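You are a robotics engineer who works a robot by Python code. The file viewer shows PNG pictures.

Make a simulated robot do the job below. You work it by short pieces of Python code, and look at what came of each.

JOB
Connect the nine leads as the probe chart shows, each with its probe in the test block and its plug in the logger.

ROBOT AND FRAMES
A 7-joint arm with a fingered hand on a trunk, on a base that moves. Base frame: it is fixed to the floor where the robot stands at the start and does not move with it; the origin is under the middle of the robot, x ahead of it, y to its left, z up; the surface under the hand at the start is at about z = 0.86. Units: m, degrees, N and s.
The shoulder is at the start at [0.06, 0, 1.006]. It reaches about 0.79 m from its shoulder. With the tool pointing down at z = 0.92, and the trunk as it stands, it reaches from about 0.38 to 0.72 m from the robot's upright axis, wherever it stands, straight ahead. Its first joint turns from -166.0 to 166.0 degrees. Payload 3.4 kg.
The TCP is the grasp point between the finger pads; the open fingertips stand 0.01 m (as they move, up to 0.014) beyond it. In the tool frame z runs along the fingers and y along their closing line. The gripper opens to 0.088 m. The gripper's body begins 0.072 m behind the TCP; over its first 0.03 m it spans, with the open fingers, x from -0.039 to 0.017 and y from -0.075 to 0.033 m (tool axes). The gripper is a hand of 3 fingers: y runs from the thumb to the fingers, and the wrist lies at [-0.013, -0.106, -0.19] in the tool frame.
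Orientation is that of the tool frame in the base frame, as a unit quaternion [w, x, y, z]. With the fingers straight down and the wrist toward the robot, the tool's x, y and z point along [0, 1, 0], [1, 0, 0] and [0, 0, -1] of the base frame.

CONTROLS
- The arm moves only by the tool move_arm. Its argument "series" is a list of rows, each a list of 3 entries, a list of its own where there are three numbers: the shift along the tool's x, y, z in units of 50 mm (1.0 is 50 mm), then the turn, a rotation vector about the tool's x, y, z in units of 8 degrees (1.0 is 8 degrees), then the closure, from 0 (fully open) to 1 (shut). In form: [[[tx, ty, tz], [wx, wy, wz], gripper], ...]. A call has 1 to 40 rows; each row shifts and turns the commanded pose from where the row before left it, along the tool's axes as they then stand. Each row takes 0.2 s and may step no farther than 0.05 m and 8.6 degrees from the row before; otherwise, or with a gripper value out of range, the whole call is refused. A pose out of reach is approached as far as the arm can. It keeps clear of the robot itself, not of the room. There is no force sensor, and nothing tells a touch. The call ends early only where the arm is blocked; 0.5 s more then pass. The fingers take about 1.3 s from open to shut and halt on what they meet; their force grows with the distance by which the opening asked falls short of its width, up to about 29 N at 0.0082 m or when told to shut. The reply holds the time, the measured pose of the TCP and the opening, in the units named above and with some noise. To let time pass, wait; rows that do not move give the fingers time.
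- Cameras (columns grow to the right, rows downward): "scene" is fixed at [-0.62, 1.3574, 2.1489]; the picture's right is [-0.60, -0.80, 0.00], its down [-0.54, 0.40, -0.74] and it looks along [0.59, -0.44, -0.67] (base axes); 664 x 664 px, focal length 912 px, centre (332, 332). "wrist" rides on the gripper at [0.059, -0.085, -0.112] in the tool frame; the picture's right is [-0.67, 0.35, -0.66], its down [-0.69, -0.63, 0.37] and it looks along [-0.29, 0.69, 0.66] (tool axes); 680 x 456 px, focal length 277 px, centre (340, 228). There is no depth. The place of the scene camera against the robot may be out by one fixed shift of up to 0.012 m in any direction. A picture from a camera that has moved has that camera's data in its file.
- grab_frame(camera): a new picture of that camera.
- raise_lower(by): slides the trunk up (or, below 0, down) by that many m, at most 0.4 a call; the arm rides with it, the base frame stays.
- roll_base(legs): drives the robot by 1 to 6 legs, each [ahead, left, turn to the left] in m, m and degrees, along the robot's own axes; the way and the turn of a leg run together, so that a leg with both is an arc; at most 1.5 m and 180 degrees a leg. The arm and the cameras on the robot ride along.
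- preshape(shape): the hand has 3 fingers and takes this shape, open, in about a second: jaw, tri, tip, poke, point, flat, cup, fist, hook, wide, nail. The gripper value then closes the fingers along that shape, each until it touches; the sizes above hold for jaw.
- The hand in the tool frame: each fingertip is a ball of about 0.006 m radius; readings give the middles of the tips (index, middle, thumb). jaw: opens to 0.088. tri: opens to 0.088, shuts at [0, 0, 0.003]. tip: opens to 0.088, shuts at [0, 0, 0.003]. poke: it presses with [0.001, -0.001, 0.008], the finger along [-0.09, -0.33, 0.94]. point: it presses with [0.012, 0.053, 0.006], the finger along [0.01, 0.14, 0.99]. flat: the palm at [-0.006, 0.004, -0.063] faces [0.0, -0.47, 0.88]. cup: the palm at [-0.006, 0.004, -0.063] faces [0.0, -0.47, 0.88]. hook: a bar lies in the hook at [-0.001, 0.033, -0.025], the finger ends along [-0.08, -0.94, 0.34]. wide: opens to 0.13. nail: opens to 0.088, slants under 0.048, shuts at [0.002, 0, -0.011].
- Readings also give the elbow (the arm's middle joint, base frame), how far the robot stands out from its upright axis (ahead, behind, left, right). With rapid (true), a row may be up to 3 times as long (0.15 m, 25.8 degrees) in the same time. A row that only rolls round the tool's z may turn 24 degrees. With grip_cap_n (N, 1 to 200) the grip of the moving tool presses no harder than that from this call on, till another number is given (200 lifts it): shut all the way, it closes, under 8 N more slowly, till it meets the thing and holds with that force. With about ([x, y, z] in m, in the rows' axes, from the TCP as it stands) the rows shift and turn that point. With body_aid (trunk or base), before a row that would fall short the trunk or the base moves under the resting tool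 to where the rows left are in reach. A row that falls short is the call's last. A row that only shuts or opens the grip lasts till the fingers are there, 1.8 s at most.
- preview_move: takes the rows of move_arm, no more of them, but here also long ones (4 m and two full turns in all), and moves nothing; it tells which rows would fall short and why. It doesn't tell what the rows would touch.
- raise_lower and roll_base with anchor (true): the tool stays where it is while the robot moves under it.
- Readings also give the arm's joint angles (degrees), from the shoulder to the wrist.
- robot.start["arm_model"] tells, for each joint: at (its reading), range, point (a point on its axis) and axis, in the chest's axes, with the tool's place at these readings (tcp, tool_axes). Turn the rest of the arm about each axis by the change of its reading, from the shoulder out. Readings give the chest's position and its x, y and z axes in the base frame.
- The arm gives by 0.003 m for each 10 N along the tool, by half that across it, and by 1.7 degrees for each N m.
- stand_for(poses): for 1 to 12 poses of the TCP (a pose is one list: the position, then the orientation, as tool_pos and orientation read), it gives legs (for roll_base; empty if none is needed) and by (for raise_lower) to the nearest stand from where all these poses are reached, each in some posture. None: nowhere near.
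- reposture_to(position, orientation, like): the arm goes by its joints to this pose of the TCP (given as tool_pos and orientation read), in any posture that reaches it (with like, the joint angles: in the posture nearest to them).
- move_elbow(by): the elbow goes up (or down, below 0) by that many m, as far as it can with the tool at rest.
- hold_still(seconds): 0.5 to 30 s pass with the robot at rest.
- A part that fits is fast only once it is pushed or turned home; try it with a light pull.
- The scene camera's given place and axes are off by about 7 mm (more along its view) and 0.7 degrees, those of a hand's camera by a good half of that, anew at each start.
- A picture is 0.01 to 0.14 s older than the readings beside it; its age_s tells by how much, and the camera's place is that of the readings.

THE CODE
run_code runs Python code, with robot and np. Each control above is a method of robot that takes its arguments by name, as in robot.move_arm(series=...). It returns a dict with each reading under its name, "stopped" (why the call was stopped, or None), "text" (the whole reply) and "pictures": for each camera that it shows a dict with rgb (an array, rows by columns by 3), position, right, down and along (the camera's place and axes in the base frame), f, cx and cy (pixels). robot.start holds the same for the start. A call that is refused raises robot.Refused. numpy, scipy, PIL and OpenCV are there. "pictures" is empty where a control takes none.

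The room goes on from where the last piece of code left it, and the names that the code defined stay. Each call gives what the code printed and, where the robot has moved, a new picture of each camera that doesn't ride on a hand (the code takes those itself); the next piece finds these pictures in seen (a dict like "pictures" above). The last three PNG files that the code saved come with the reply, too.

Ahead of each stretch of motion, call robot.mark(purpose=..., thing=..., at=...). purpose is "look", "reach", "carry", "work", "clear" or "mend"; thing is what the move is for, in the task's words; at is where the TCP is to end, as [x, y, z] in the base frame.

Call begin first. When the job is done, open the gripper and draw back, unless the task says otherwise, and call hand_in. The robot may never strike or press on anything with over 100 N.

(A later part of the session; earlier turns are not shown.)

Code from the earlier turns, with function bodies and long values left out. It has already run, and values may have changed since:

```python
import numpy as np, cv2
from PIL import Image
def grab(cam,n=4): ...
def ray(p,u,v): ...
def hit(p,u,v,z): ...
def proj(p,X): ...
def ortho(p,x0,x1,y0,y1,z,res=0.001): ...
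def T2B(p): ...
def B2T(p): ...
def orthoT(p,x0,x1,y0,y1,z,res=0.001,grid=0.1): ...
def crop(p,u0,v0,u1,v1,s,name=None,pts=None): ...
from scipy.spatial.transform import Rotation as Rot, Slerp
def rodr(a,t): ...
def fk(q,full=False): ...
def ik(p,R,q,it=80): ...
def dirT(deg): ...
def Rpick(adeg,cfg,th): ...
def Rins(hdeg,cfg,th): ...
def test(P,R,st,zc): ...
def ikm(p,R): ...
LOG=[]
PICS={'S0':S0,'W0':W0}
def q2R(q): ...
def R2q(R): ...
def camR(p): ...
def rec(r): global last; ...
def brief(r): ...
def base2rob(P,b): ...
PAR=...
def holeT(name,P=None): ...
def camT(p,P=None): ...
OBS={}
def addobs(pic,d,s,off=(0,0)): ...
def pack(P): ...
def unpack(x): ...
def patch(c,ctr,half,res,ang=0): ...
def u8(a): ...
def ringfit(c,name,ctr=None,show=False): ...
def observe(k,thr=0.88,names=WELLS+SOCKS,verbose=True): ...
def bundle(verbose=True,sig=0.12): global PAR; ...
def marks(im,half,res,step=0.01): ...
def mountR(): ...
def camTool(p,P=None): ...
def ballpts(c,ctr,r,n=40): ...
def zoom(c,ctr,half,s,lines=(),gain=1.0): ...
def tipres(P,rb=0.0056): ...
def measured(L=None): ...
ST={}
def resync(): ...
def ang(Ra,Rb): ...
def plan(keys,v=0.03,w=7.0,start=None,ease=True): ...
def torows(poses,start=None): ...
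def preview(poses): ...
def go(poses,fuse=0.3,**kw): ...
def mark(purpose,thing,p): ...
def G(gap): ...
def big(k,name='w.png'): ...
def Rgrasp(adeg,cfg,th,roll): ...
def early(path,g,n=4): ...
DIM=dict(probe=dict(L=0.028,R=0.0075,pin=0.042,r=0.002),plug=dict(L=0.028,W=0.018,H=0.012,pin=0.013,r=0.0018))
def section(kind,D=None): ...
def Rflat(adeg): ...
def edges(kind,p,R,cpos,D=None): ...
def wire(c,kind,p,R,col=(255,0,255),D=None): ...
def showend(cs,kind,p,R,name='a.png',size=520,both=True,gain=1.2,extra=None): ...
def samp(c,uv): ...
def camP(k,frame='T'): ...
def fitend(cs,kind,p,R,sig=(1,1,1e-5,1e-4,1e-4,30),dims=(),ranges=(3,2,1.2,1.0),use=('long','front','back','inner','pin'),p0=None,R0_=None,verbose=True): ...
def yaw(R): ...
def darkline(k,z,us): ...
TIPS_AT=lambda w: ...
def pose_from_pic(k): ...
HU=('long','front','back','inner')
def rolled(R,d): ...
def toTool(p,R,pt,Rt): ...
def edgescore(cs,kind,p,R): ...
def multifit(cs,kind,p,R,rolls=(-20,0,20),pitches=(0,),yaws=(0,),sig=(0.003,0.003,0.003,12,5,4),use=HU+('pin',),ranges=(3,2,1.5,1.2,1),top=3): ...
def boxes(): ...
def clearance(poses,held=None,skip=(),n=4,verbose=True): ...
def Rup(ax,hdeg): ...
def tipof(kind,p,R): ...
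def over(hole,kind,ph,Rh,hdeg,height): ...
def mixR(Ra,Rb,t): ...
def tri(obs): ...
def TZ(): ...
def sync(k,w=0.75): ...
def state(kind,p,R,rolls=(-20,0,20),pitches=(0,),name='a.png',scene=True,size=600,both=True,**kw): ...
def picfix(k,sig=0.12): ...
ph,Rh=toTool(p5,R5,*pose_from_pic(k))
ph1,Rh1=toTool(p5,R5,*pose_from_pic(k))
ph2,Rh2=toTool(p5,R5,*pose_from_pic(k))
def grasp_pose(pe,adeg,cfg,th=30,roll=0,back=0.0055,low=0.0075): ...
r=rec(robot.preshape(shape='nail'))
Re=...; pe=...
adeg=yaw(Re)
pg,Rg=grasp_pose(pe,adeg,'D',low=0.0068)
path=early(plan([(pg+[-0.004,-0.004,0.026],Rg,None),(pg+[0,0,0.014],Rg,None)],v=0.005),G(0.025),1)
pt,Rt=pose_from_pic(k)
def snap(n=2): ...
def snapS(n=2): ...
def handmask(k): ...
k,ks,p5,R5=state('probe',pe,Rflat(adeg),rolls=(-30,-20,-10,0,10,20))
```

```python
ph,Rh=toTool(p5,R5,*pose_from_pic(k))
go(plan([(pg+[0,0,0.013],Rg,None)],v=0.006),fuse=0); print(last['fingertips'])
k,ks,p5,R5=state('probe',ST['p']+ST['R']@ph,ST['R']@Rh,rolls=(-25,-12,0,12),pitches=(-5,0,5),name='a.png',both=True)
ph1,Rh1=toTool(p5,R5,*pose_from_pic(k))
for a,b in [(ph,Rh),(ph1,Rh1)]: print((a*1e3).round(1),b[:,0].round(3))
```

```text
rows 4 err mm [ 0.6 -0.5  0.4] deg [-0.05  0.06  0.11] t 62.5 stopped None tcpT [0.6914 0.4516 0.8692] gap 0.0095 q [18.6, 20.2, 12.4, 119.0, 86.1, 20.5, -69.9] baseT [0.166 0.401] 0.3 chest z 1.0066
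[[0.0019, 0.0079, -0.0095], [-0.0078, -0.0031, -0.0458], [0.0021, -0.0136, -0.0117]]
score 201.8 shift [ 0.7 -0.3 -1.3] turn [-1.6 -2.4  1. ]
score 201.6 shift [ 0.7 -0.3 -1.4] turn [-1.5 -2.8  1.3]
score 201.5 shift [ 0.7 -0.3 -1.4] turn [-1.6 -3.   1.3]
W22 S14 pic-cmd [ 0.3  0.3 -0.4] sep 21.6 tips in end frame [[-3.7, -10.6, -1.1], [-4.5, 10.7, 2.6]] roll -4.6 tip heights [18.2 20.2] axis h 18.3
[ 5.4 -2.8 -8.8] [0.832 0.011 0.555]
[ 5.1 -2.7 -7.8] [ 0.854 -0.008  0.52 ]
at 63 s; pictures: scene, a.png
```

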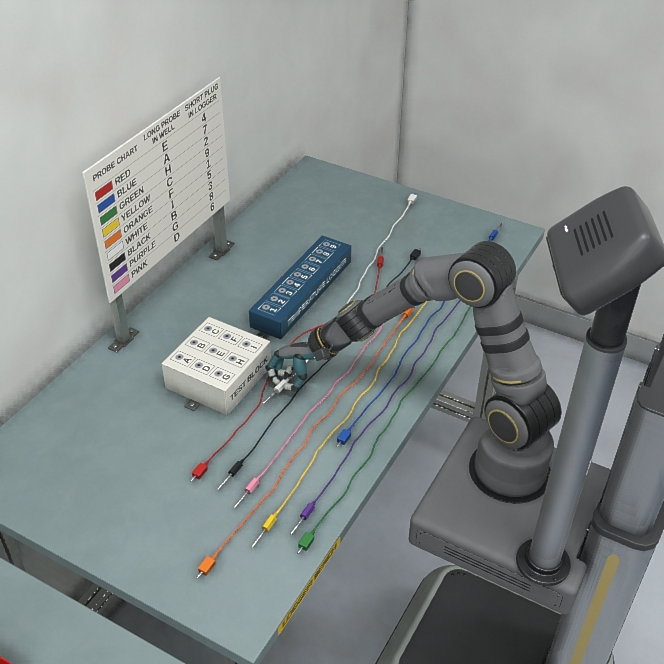

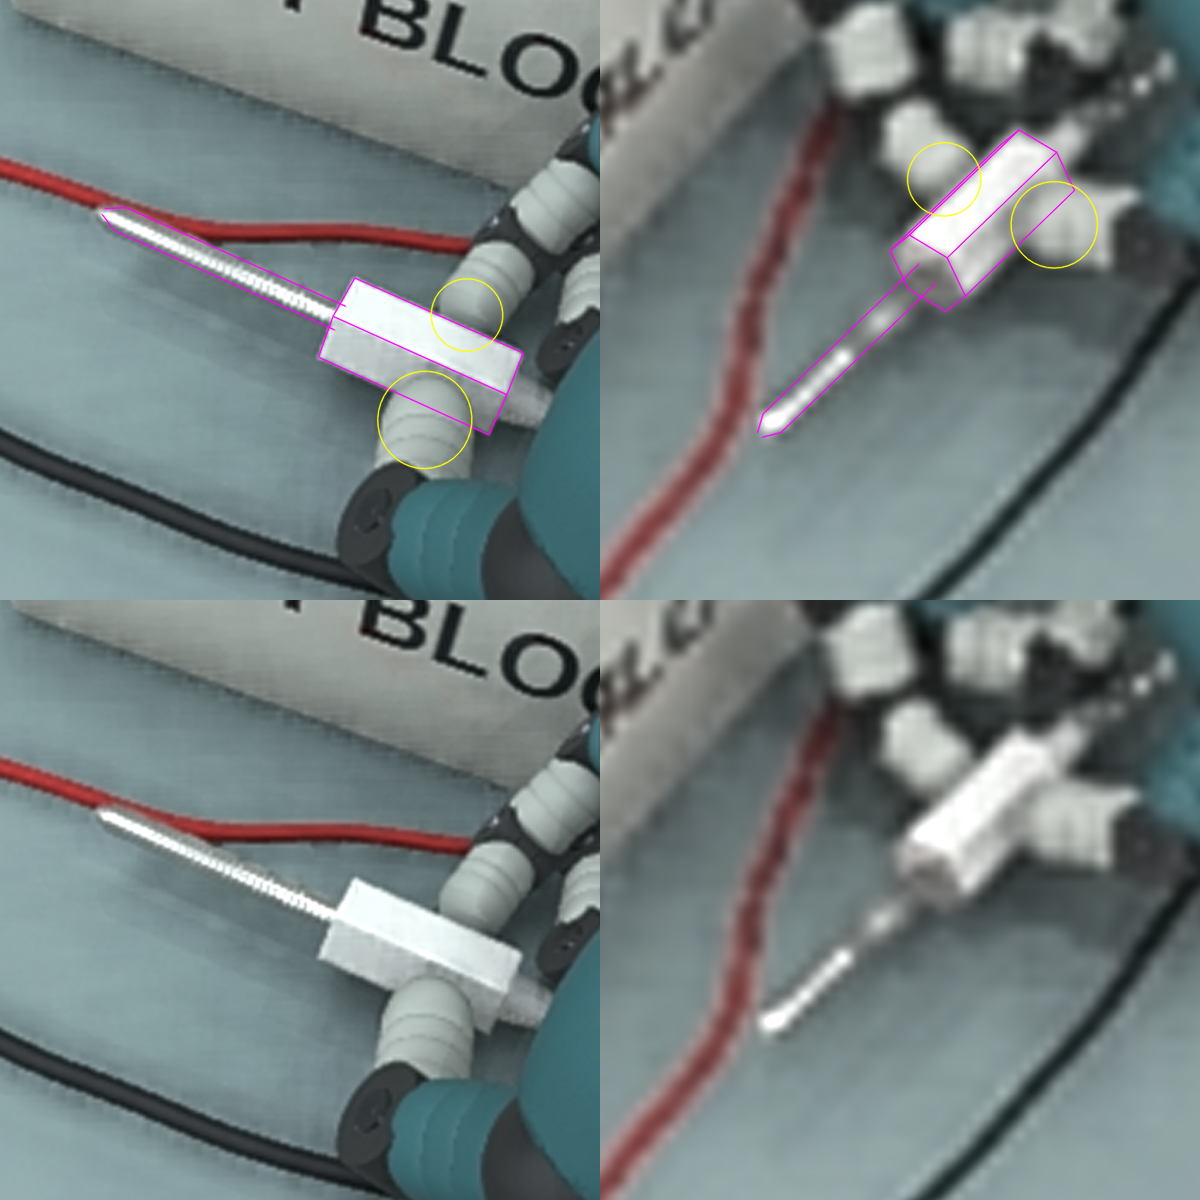

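```python
kA=k
go(plan([(pg+[-0.002,0,0.035],Rg,None)],v=0.004),fuse=0); print(last['fingertips'])
k,ks,p5,R5=state('probe',ST['p']+ST['R']@ph1,ST['R']@Rh1,rolls=(0,),pitches=(-3,0,3),name='a.png',both=False)
ph2,Rh2=toTool(p5,R5,*pose_from_pic(k)); print((ph2*1e3).round(1),Rh2[:,0].round(3))
ims=[zoom(camTool(PICS[a]),(305,285),75,5,wire(camTool(PICS[a]),'probe',ph1,Rh1)) for a in (kA,k)]
Image.fromarray(np.hstack(ims)).save('b.png')
```

```text
rows 7 err mm [ 1.1 -0.   0.3] deg [-0.03  0.1   0.14] t 64.2 stopped None tcpT [0.6905 0.4526 0.8916] gap 0.0095 q [17.2, 16.6, 10.9, 118.9, 77.9, 21.8, -60.1] baseT [0.166 0.401] 0.3 chest z 1.0066
[[0.0019, 0.0079, -0.0095], [-0.008, -0.0027, -0.0456], [0.0021, -0.0136, -0.0117]]
score 182.4 shift [ 0.7 -0.9 -0.2] turn [-0.8 -0.2 -0.1]
score 181.5 shift [ 0.7 -0.9 -0.2] turn [-0.8  0.1 -0.3]
score 180.0 shift [ 0.7 -0.9 -0.1] turn [-0.6  0.6 -0.5]
W23 S15 pic-cmd [0.8 0.7 0.1] sep 21.6 tips in end frame [[-3.6, -10.4, -0.9], [-4.5, 10.8, 3.1]] roll -5.4 tip heights [40.6 42.7] axis h 40.5
[ 4.9 -2.6 -7.6] [ 0.857 -0.004  0.516]
at 64 s; pictures: scene, a.png, b.png
```

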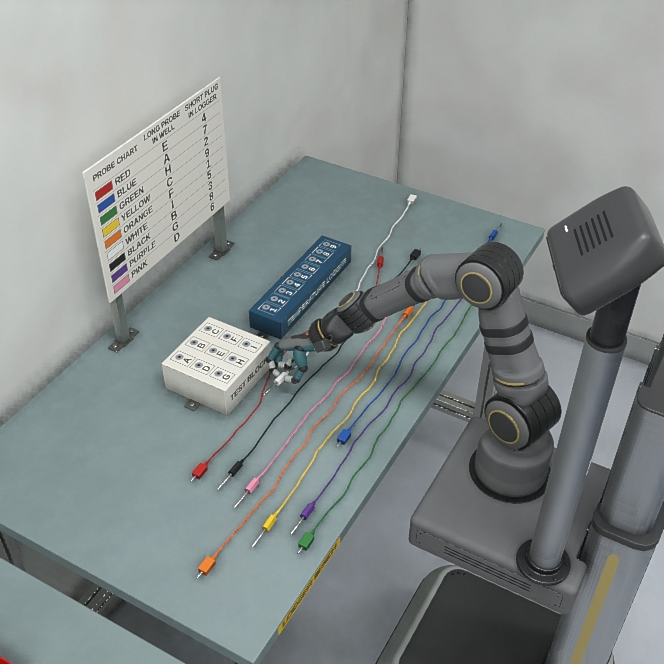

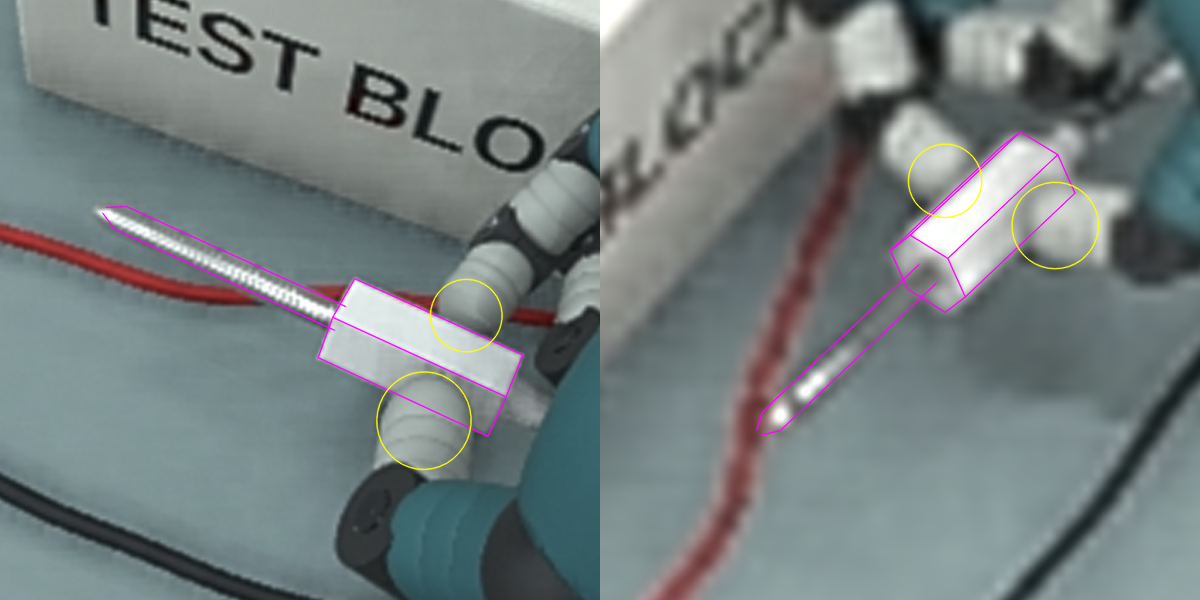

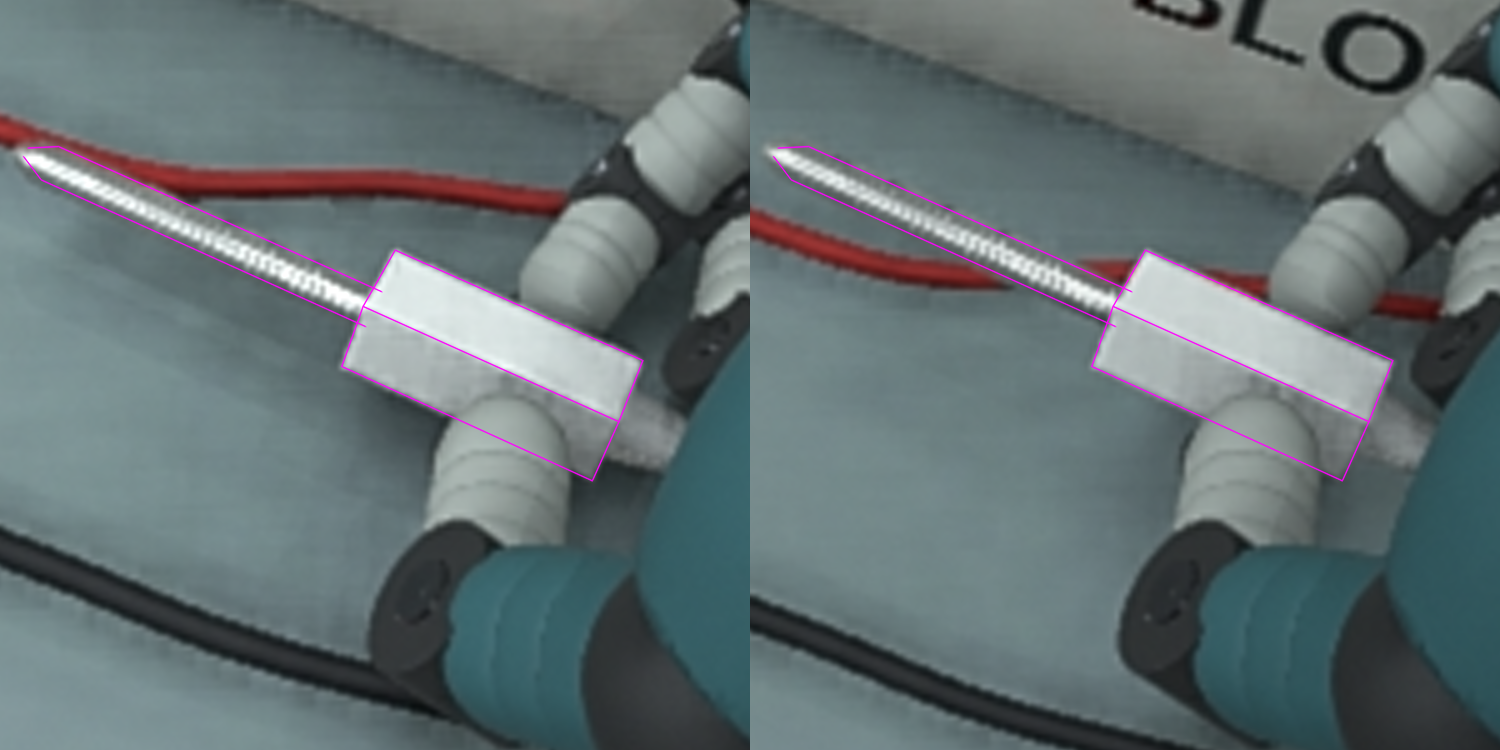

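```python
HS=np.array([[0.002,0.009,-0.010,0.0065],[0.0,0.022,-0.0155,0.0078],[0.003,0.033,-0.029,0.0085],[0.005,0.031,-0.041,0.008],[0.006,0.028,-0.054,0.010],
 [-0.009,0.018,-0.029,0.0085],[-0.01,0.024,-0.04,0.008],[-0.012,0.026,-0.054,0.011],[-0.005,0.0,-0.03,0.0078],
 [0.002,-0.0136,-0.0117,0.0072],[0.004,-0.033,-0.018,0.009],[0,-0.035,-0.038,0.0105],[-0.002,-0.027,-0.06,0.016],
 [-0.006,0.005,-0.075,0.02],[-0.01,-0.025,-0.095,0.025],[-0.013,-0.055,-0.122,0.037],[-0.013,-0.08,-0.155,0.038],[-0.013,-0.106,-0.19,0.052],[0.063,-0.093,-0.12,0.021]])
DIM['probe']['pin']=0.0428
ph,Rh=0.5*(ph1+ph2),Rh2
pH,RH=over('I','probe',ph,Rh,-45,0.008); print(pH,ang(ST['R'],RH))
p0_=ST['p']
path=plan([(p0_+[0.0,0,0.045],mixR(ST['R'],RH,0.22),None),(np.array([0.73,0.44,0.995]),mixR(ST['R'],RH,0.7),None),(pH+[-0.004,0,0.008],RH,None),(pH,RH,None)],v=0.022,w=6)
clearance(path,('probe',ph,Rh))
pI,_=over('I','probe',ph,Rh,-45,-0.043); clearance([(pI,RH,1)])
mark('carry','white lead probe',pI)
go(path); print(last['fingertips'])
k,ks,p5,R5=state('probe',ST['p']+ST['R']@ph,ST['R']@Rh,rolls=(0,),pitches=(-6,0,6),name='a.png'); big(k)
```

```text
[0.79012319 0.42615378 0.99501564] 99.91150492327199
clear: block 8mm pin@18, table 34mm body@0, logger 98mm mmcp@0, chart 226mm idip@18
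clear: block 11mm tip_@0, table 71mm camera@0, logger 92mm tip_@0, chart 226mm idip@0
rows 19 err mm [-0.5 -0.8  0.9] deg [ 0.11  0.   -0.19] t 68.5 stopped None tcpT [0.7897 0.4249 0.9959] gap 0.0095 q [-23.0, 16.3, -15.9, 107.8, -132.9, 11.9, 72.6] baseT [0.166 0.401] 0.3 chest z 1.0066
[[0.0035, 0.0088, -0.0097], [-0.008, -0.0027, -0.0456], [0.0025, -0.0128, -0.0121]]
score 29.2 shift [ 1.7 -2.3 -4.3] turn [-15.4  -4.8   1.7]
score 24.2 shift [ 0.9 -0.4 -3. ] turn [7.7 1.5 1.7]
score 10.4 shift [-1.3 -1.8 -3.1] turn [-3.3 -9.2  1. ]
W24 S16 pic-cmd [-0.4  0.7  0.4] sep 21.8 tips in end frame [[-4.5, -10.3, 2.5], [-5.3, 9.3, 11.8]] roll 12.1 tip heights [138. 140.] axis h 133.5
at 69 s; pictures: scene, a.png, w.png
```

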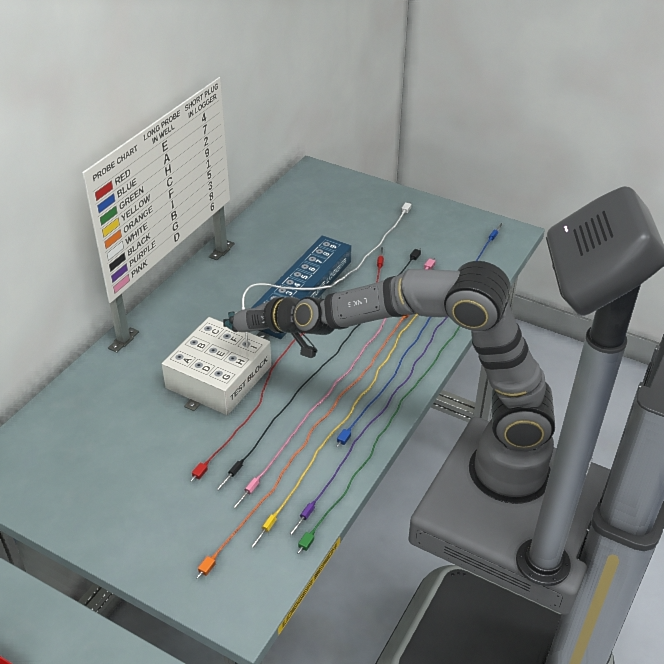

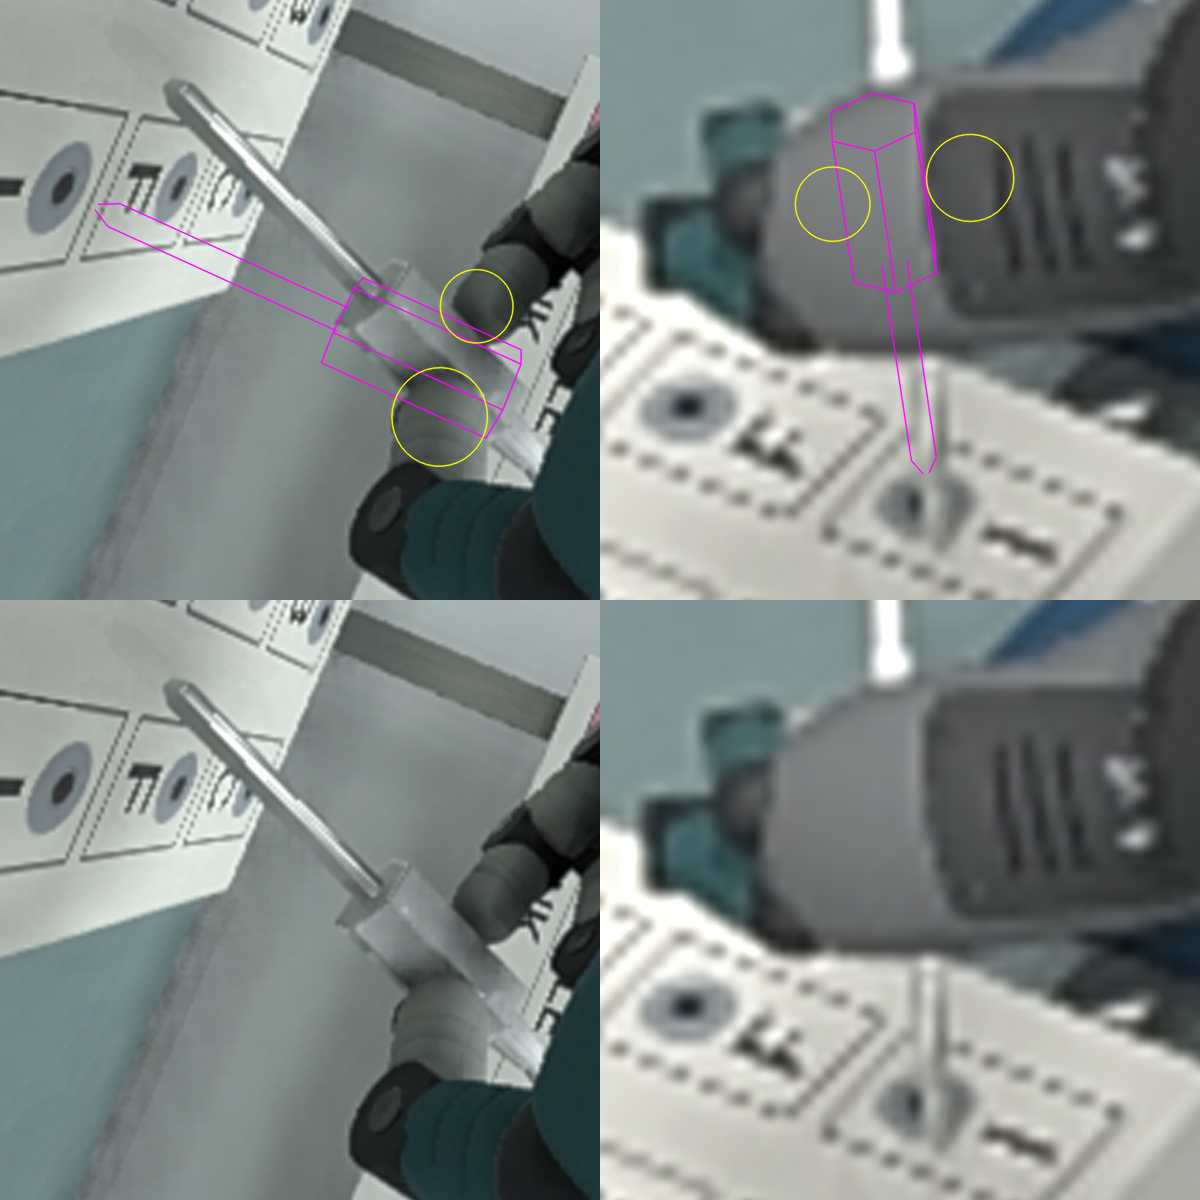

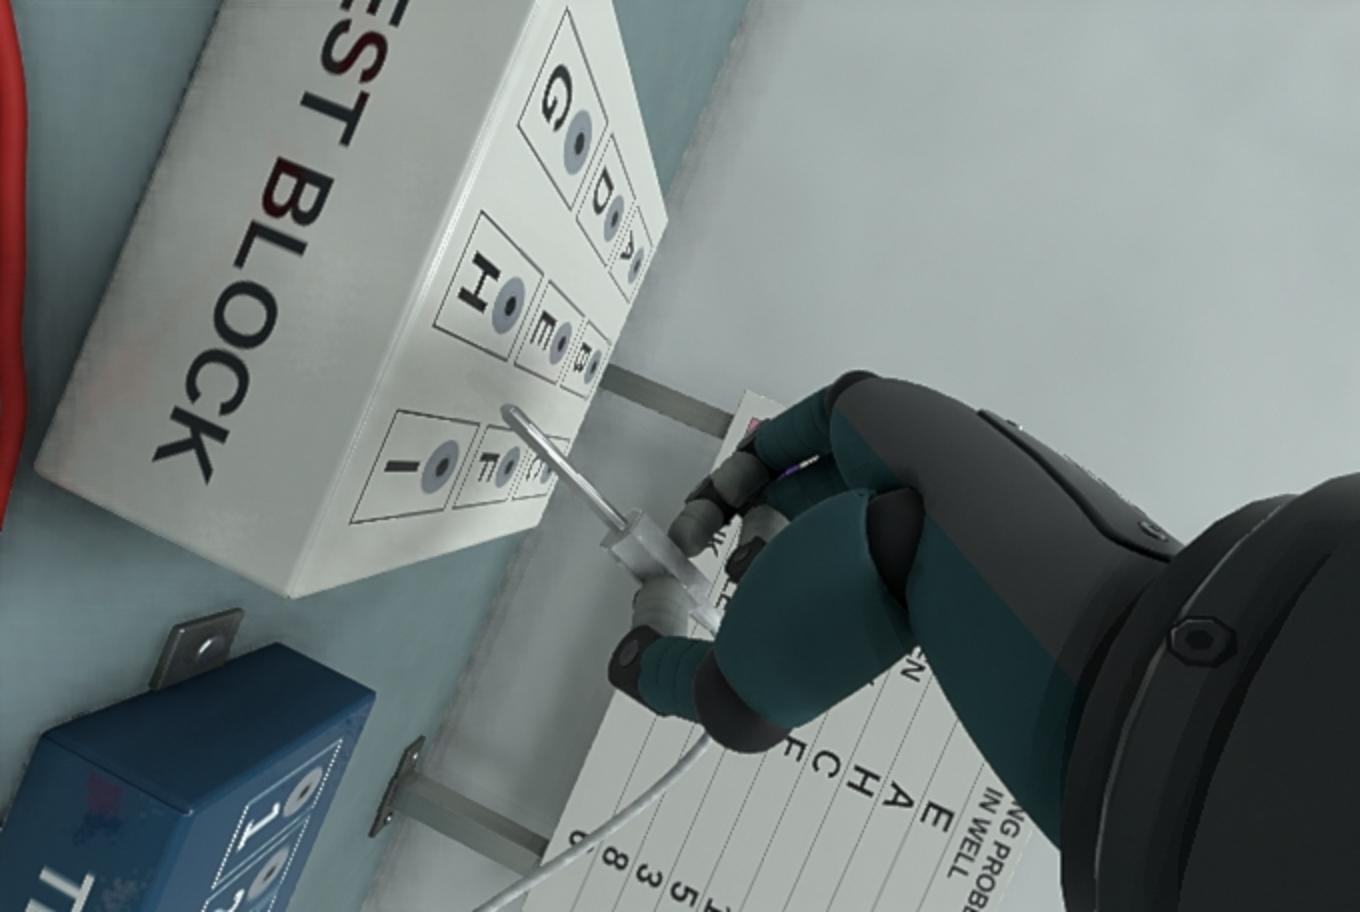

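```python
pt,Rt=pose_from_pic(k); cw=camP(k); cs=camP(ks)
def pivoted(ph,Rh,deg,tips=None):
    tp=np.array(tips or last['fingertips']); c=0.5*(tp[0]+tp[2]); ax=tp[0]-tp[2]; ax/=np.linalg.norm(ax)
    Q=Rot.from_rotvec(ax*deg,degrees=True).as_matrix(); return c+Q@(ph-c),Q@Rh
def findpivot(k,kind,ph,Rh,rng=np.arange(-50,30,1.0)):
    c=camP(k,'tool'); sc=[edgescore([c],kind,*pivoted(ph,Rh,d,PICS[k]['L']['tips'])) for d in rng]; return rng[int(np.argmax(sc))]
d=findpivot(k,'probe',ph,Rh); print(d)
a,b=pivoted(ph,Rh,d)
p5,R5=multifit([cw,cs],'probe',pt+Rt@a,Rt@b,rolls=(-8,0,8),pitches=(-3,0,3),yaws=(-3,0,3),sig=(0.002,0.001,0.001,8,6,4))
showend([cw,cs],'probe',p5,R5,size=700,gain=1.3,both=False)
ph3,Rh3=toTool(p5,R5,pt,Rt); print((ph3*1e3).round(1),Rh3[:,0].round(3),'axis',R5[:,0].round(3),'tip - hole',((tipof('probe',p5,R5)-holeT('I'))*1e3).round(1))
crop(PICS[ks],200,180,440,400,5,'b.png');
```

```text
23.0
score 99.3 shift [-0.9 -0.5 -2.2] turn [  3.1 -10.7   0.3]
score 98.7 shift [-0.9 -0.7 -2.3] turn [  2.5 -10.7   0.3]
score 97.2 shift [-0.9 -0.6 -2.2] turn [  2.3 -10.8   0.3]
[ 4.9 -1.9 -6.8] [ 0.999  0.019 -0.042] axis [-0.372  0.409 -0.834] tip - hole [-20.5  23.6  17.8]
at 69 s; pictures: a.png, b.png
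```

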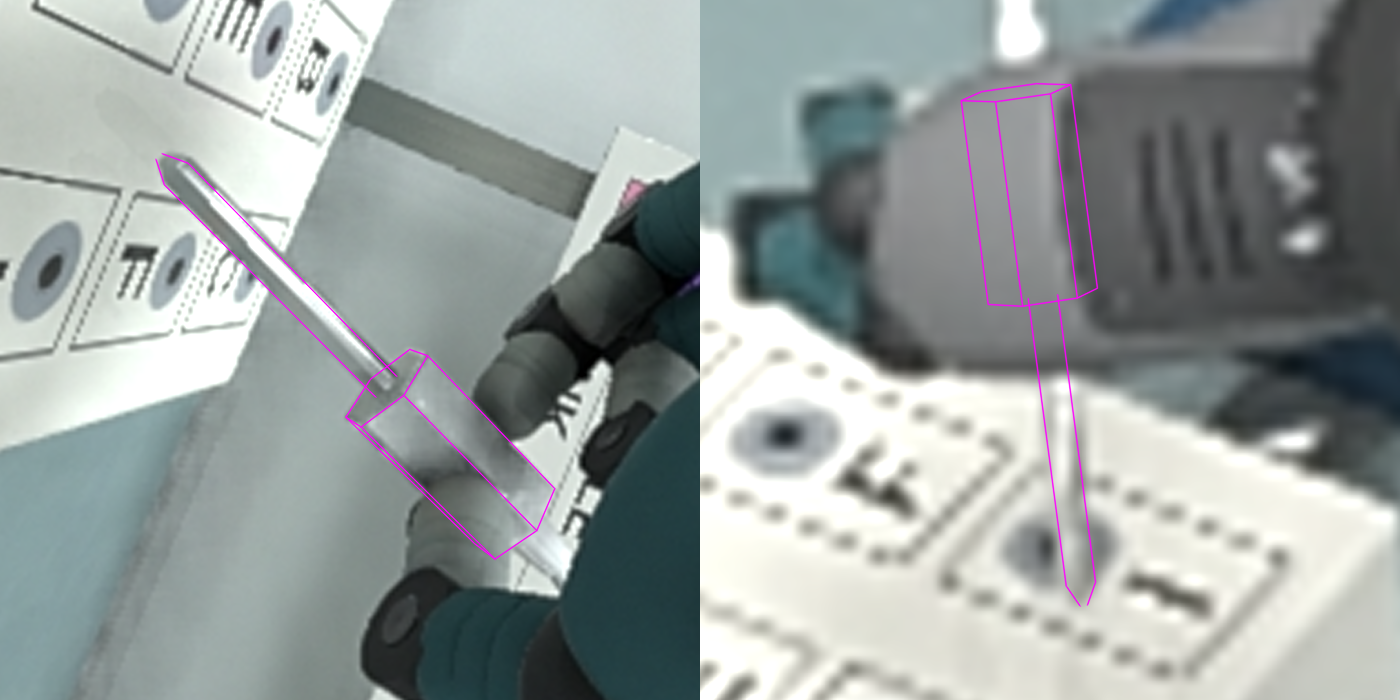

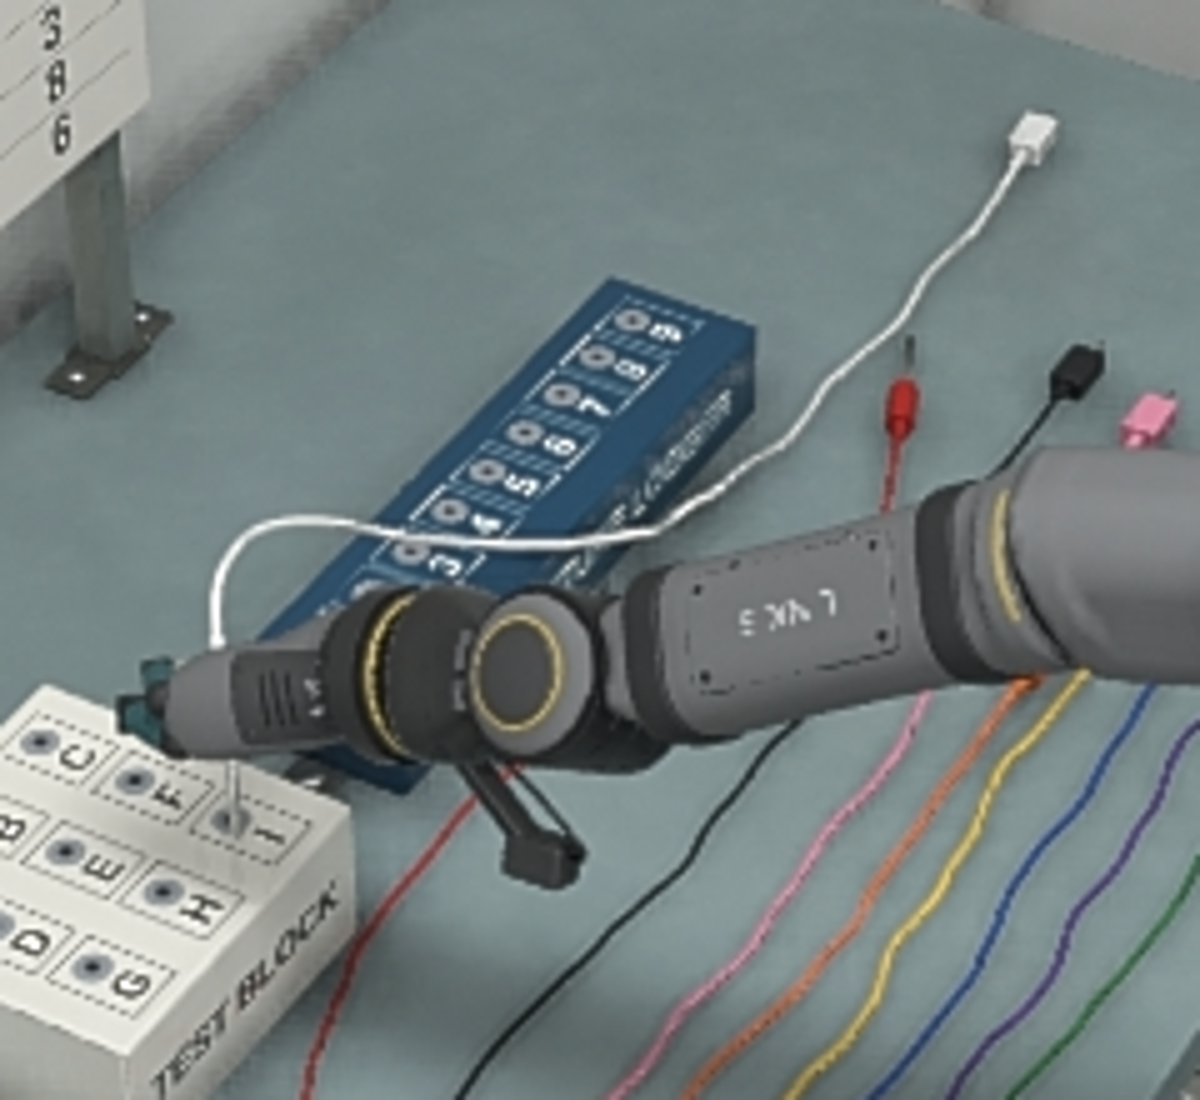

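```python
def overT(hole,kind,ph,Rh,hdeg,height,tilt=0):
    """as over(), with the hand pitched up by tilt about the tip"""
    R=Rup(Rh[:,0],hdeg); R=Rot.from_rotvec(dirT(hdeg+90)*tilt,degrees=True).as_matrix()@R
    return holeT(hole)+[0,0,height]-R@tipof(kind,ph,Rh),R
sync(k)
ph,Rh=ph3,Rh3
pH,RH=overT('I','probe',ph,Rh,-10,0.008,tilt=8); print(RH[:,2],RH@Rh[:,0])
Rm=mixR(ST['R'],RH,0.5)
path=plan([(holeT('I')+[-0.012,0.01,0.018]-Rm@tipof('probe',ph,Rh),Rm,None),(pH,RH,None)],v=0.015,w=6)
clearance(path,('probe',ph,Rh)); preview(path)
go(path); print(last['fingertips'])
def look(kind,ph,Rh,hole=None,name='a.png',size=700,gain=1.3,rng=np.arange(-40,41,1.0),scene=True,both=False,sig=(0.002,0.001,0.001,8,5,3)):
    k=snap(); ks=snapS(); observe(k,verbose=False)
    if any(a==k for a,b in OBS): picfix(k)
    pt,Rt=pose_from_pic(k); cw=camP(k); cs=camP(ks); cams=[cw,cs] if scene else [cw]
    sc=[edgescore(cams,kind,pt+Rt@a,Rt@b) for a,b in (pivoted(ph,Rh,d) for d in rng)]; d=rng[int(np.argmax(sc))]
    a,b=pivoted(ph,Rh,d)
    p5,R5=multifit(cams,kind,pt+Rt@a,Rt@b,rolls=(0,),pitches=(-3,0,3),yaws=(-2,2),sig=sig,top=2)
    ph3,Rh3=toTool(p5,R5,pt,Rt)
    print(k,ks,'rings',sum(a==k for a,b in OBS),'pic-cmd',((pt-ST['p'])*1e3).round(1),'pivot',d,'in hand',(ph3*1e3).round(1),Rh3[:,0].round(3),'axis',R5[:,0].round(3),end=' ')
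    if hole: print('tip - hole',((tipof(kind,p5,R5)-holeT(hole))*1e3).round(1))
    else: print()
    showend([cw,cs],kind,p5,R5,name=name,size=size,gain=gain,both=both,extra=(lambda c:[(proj(c,holeT(hole)),(0,255,255))]) if hole else None)
    return k,ks,ph3,Rh3
k,ks,ph,Rh=look('probe',ph,Rh,'I',both=True); big(k)
```

```text
[ 0.98011025 -0.17281988 -0.09755603] [-0.13705875  0.02416716 -0.99026807]
clear: block 8mm pin@8, table 68mm camera@8, logger 101mm camera@8, chart 226mm idip@0
preview 9 rows: every row is in reach
fingertips at the last pose, as now bent (base frame): [[0.54, 0.724, 0.996], [0.51, 0.704, 1.011], [0.543, 0.702, 0.998]]
rows 9 err mm [-0.2  0.1  0.3] deg [ 0.13 -0.3  -0.27] t 71.1 stopped None tcpT [0.7968 0.4301 0.9988] gap 0.0 q [70.8, 82.1, 90.5, 114.2, -165.0, 16.6, -3.9] baseT [0.166 0.401] 0.3 chest z 1.0059
[[0.004, 0.0025, -0.0108], [-0.008, -0.0038, -0.0472], [0.0018, -0.0061, -0.0124]]
score 3.5 shift [-1.  -0.6 -0.7] turn [-5.5 -3.3  1.3]
score 2.0 shift [-1.4  0.2 -1.4] turn [ 0.7 -6.  -2.7]
W25 S17 rings 1 pic-cmd [0.1 0.3 0.3] pivot 24.0 in hand [ 6.  -1.7 -6.8] [ 0.876  0.092 -0.473] axis [-0.53   0.174 -0.83 ] tip - hole [-22.4   9.2  16.3]
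at 71 s; pictures: scene, a.png, w.png
```

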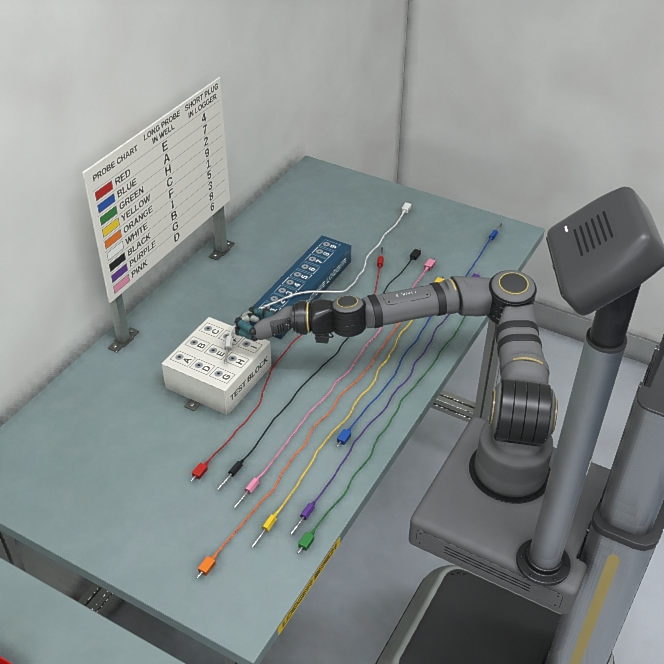

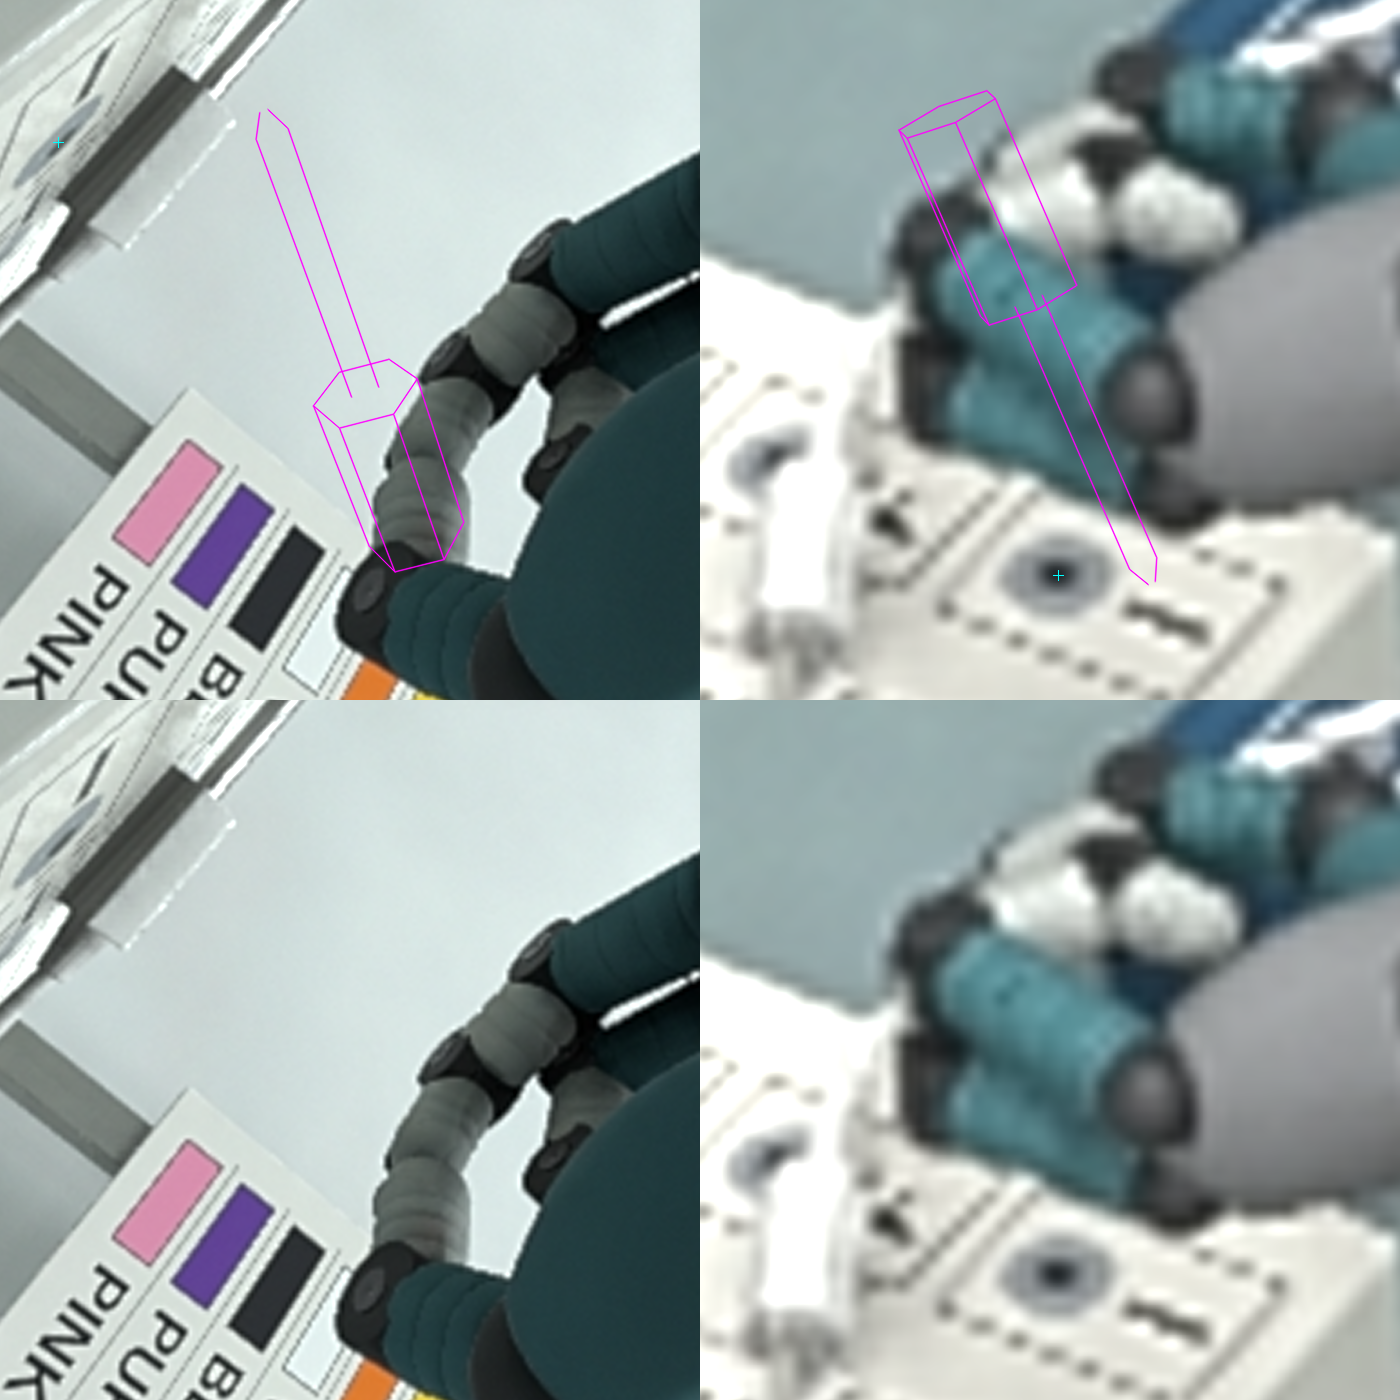

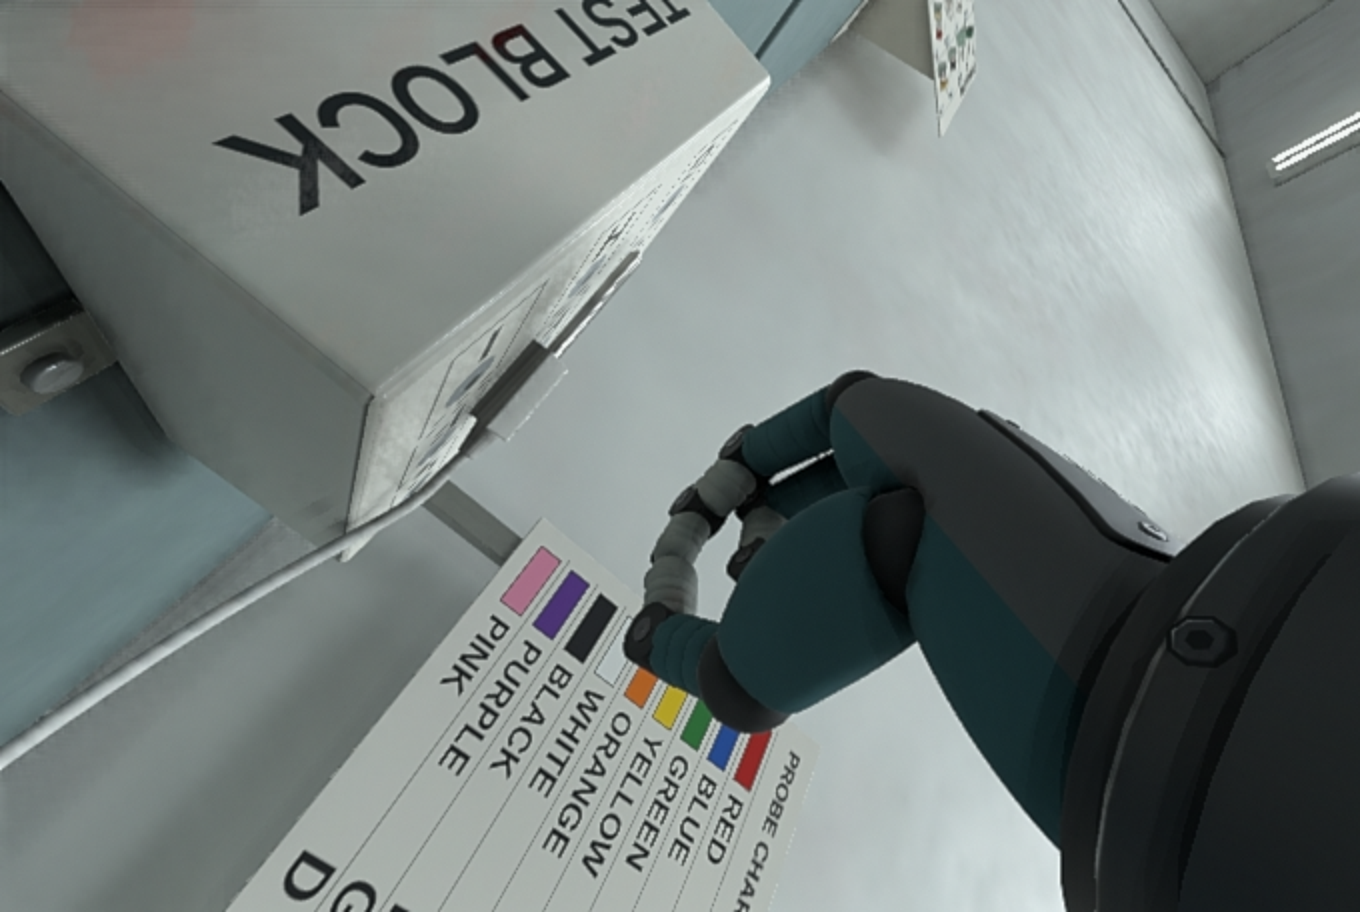

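```python
ks=snapS(6); cs=camP(ks); zt=PAR['blk'][2]+0.0065
Image.fromarray(marks(patch(cs,[0.82,0.47,zt],0.09,0.0002),0.09,0.0002)).save('b.png')
print(last['elbow'],B2T(last['elbow']))
```

```text
[0.2451, 0.2984, 1.0457] [0.34574722 0.17197508 1.0457    ]
at 71 s; pictures: b.png
```

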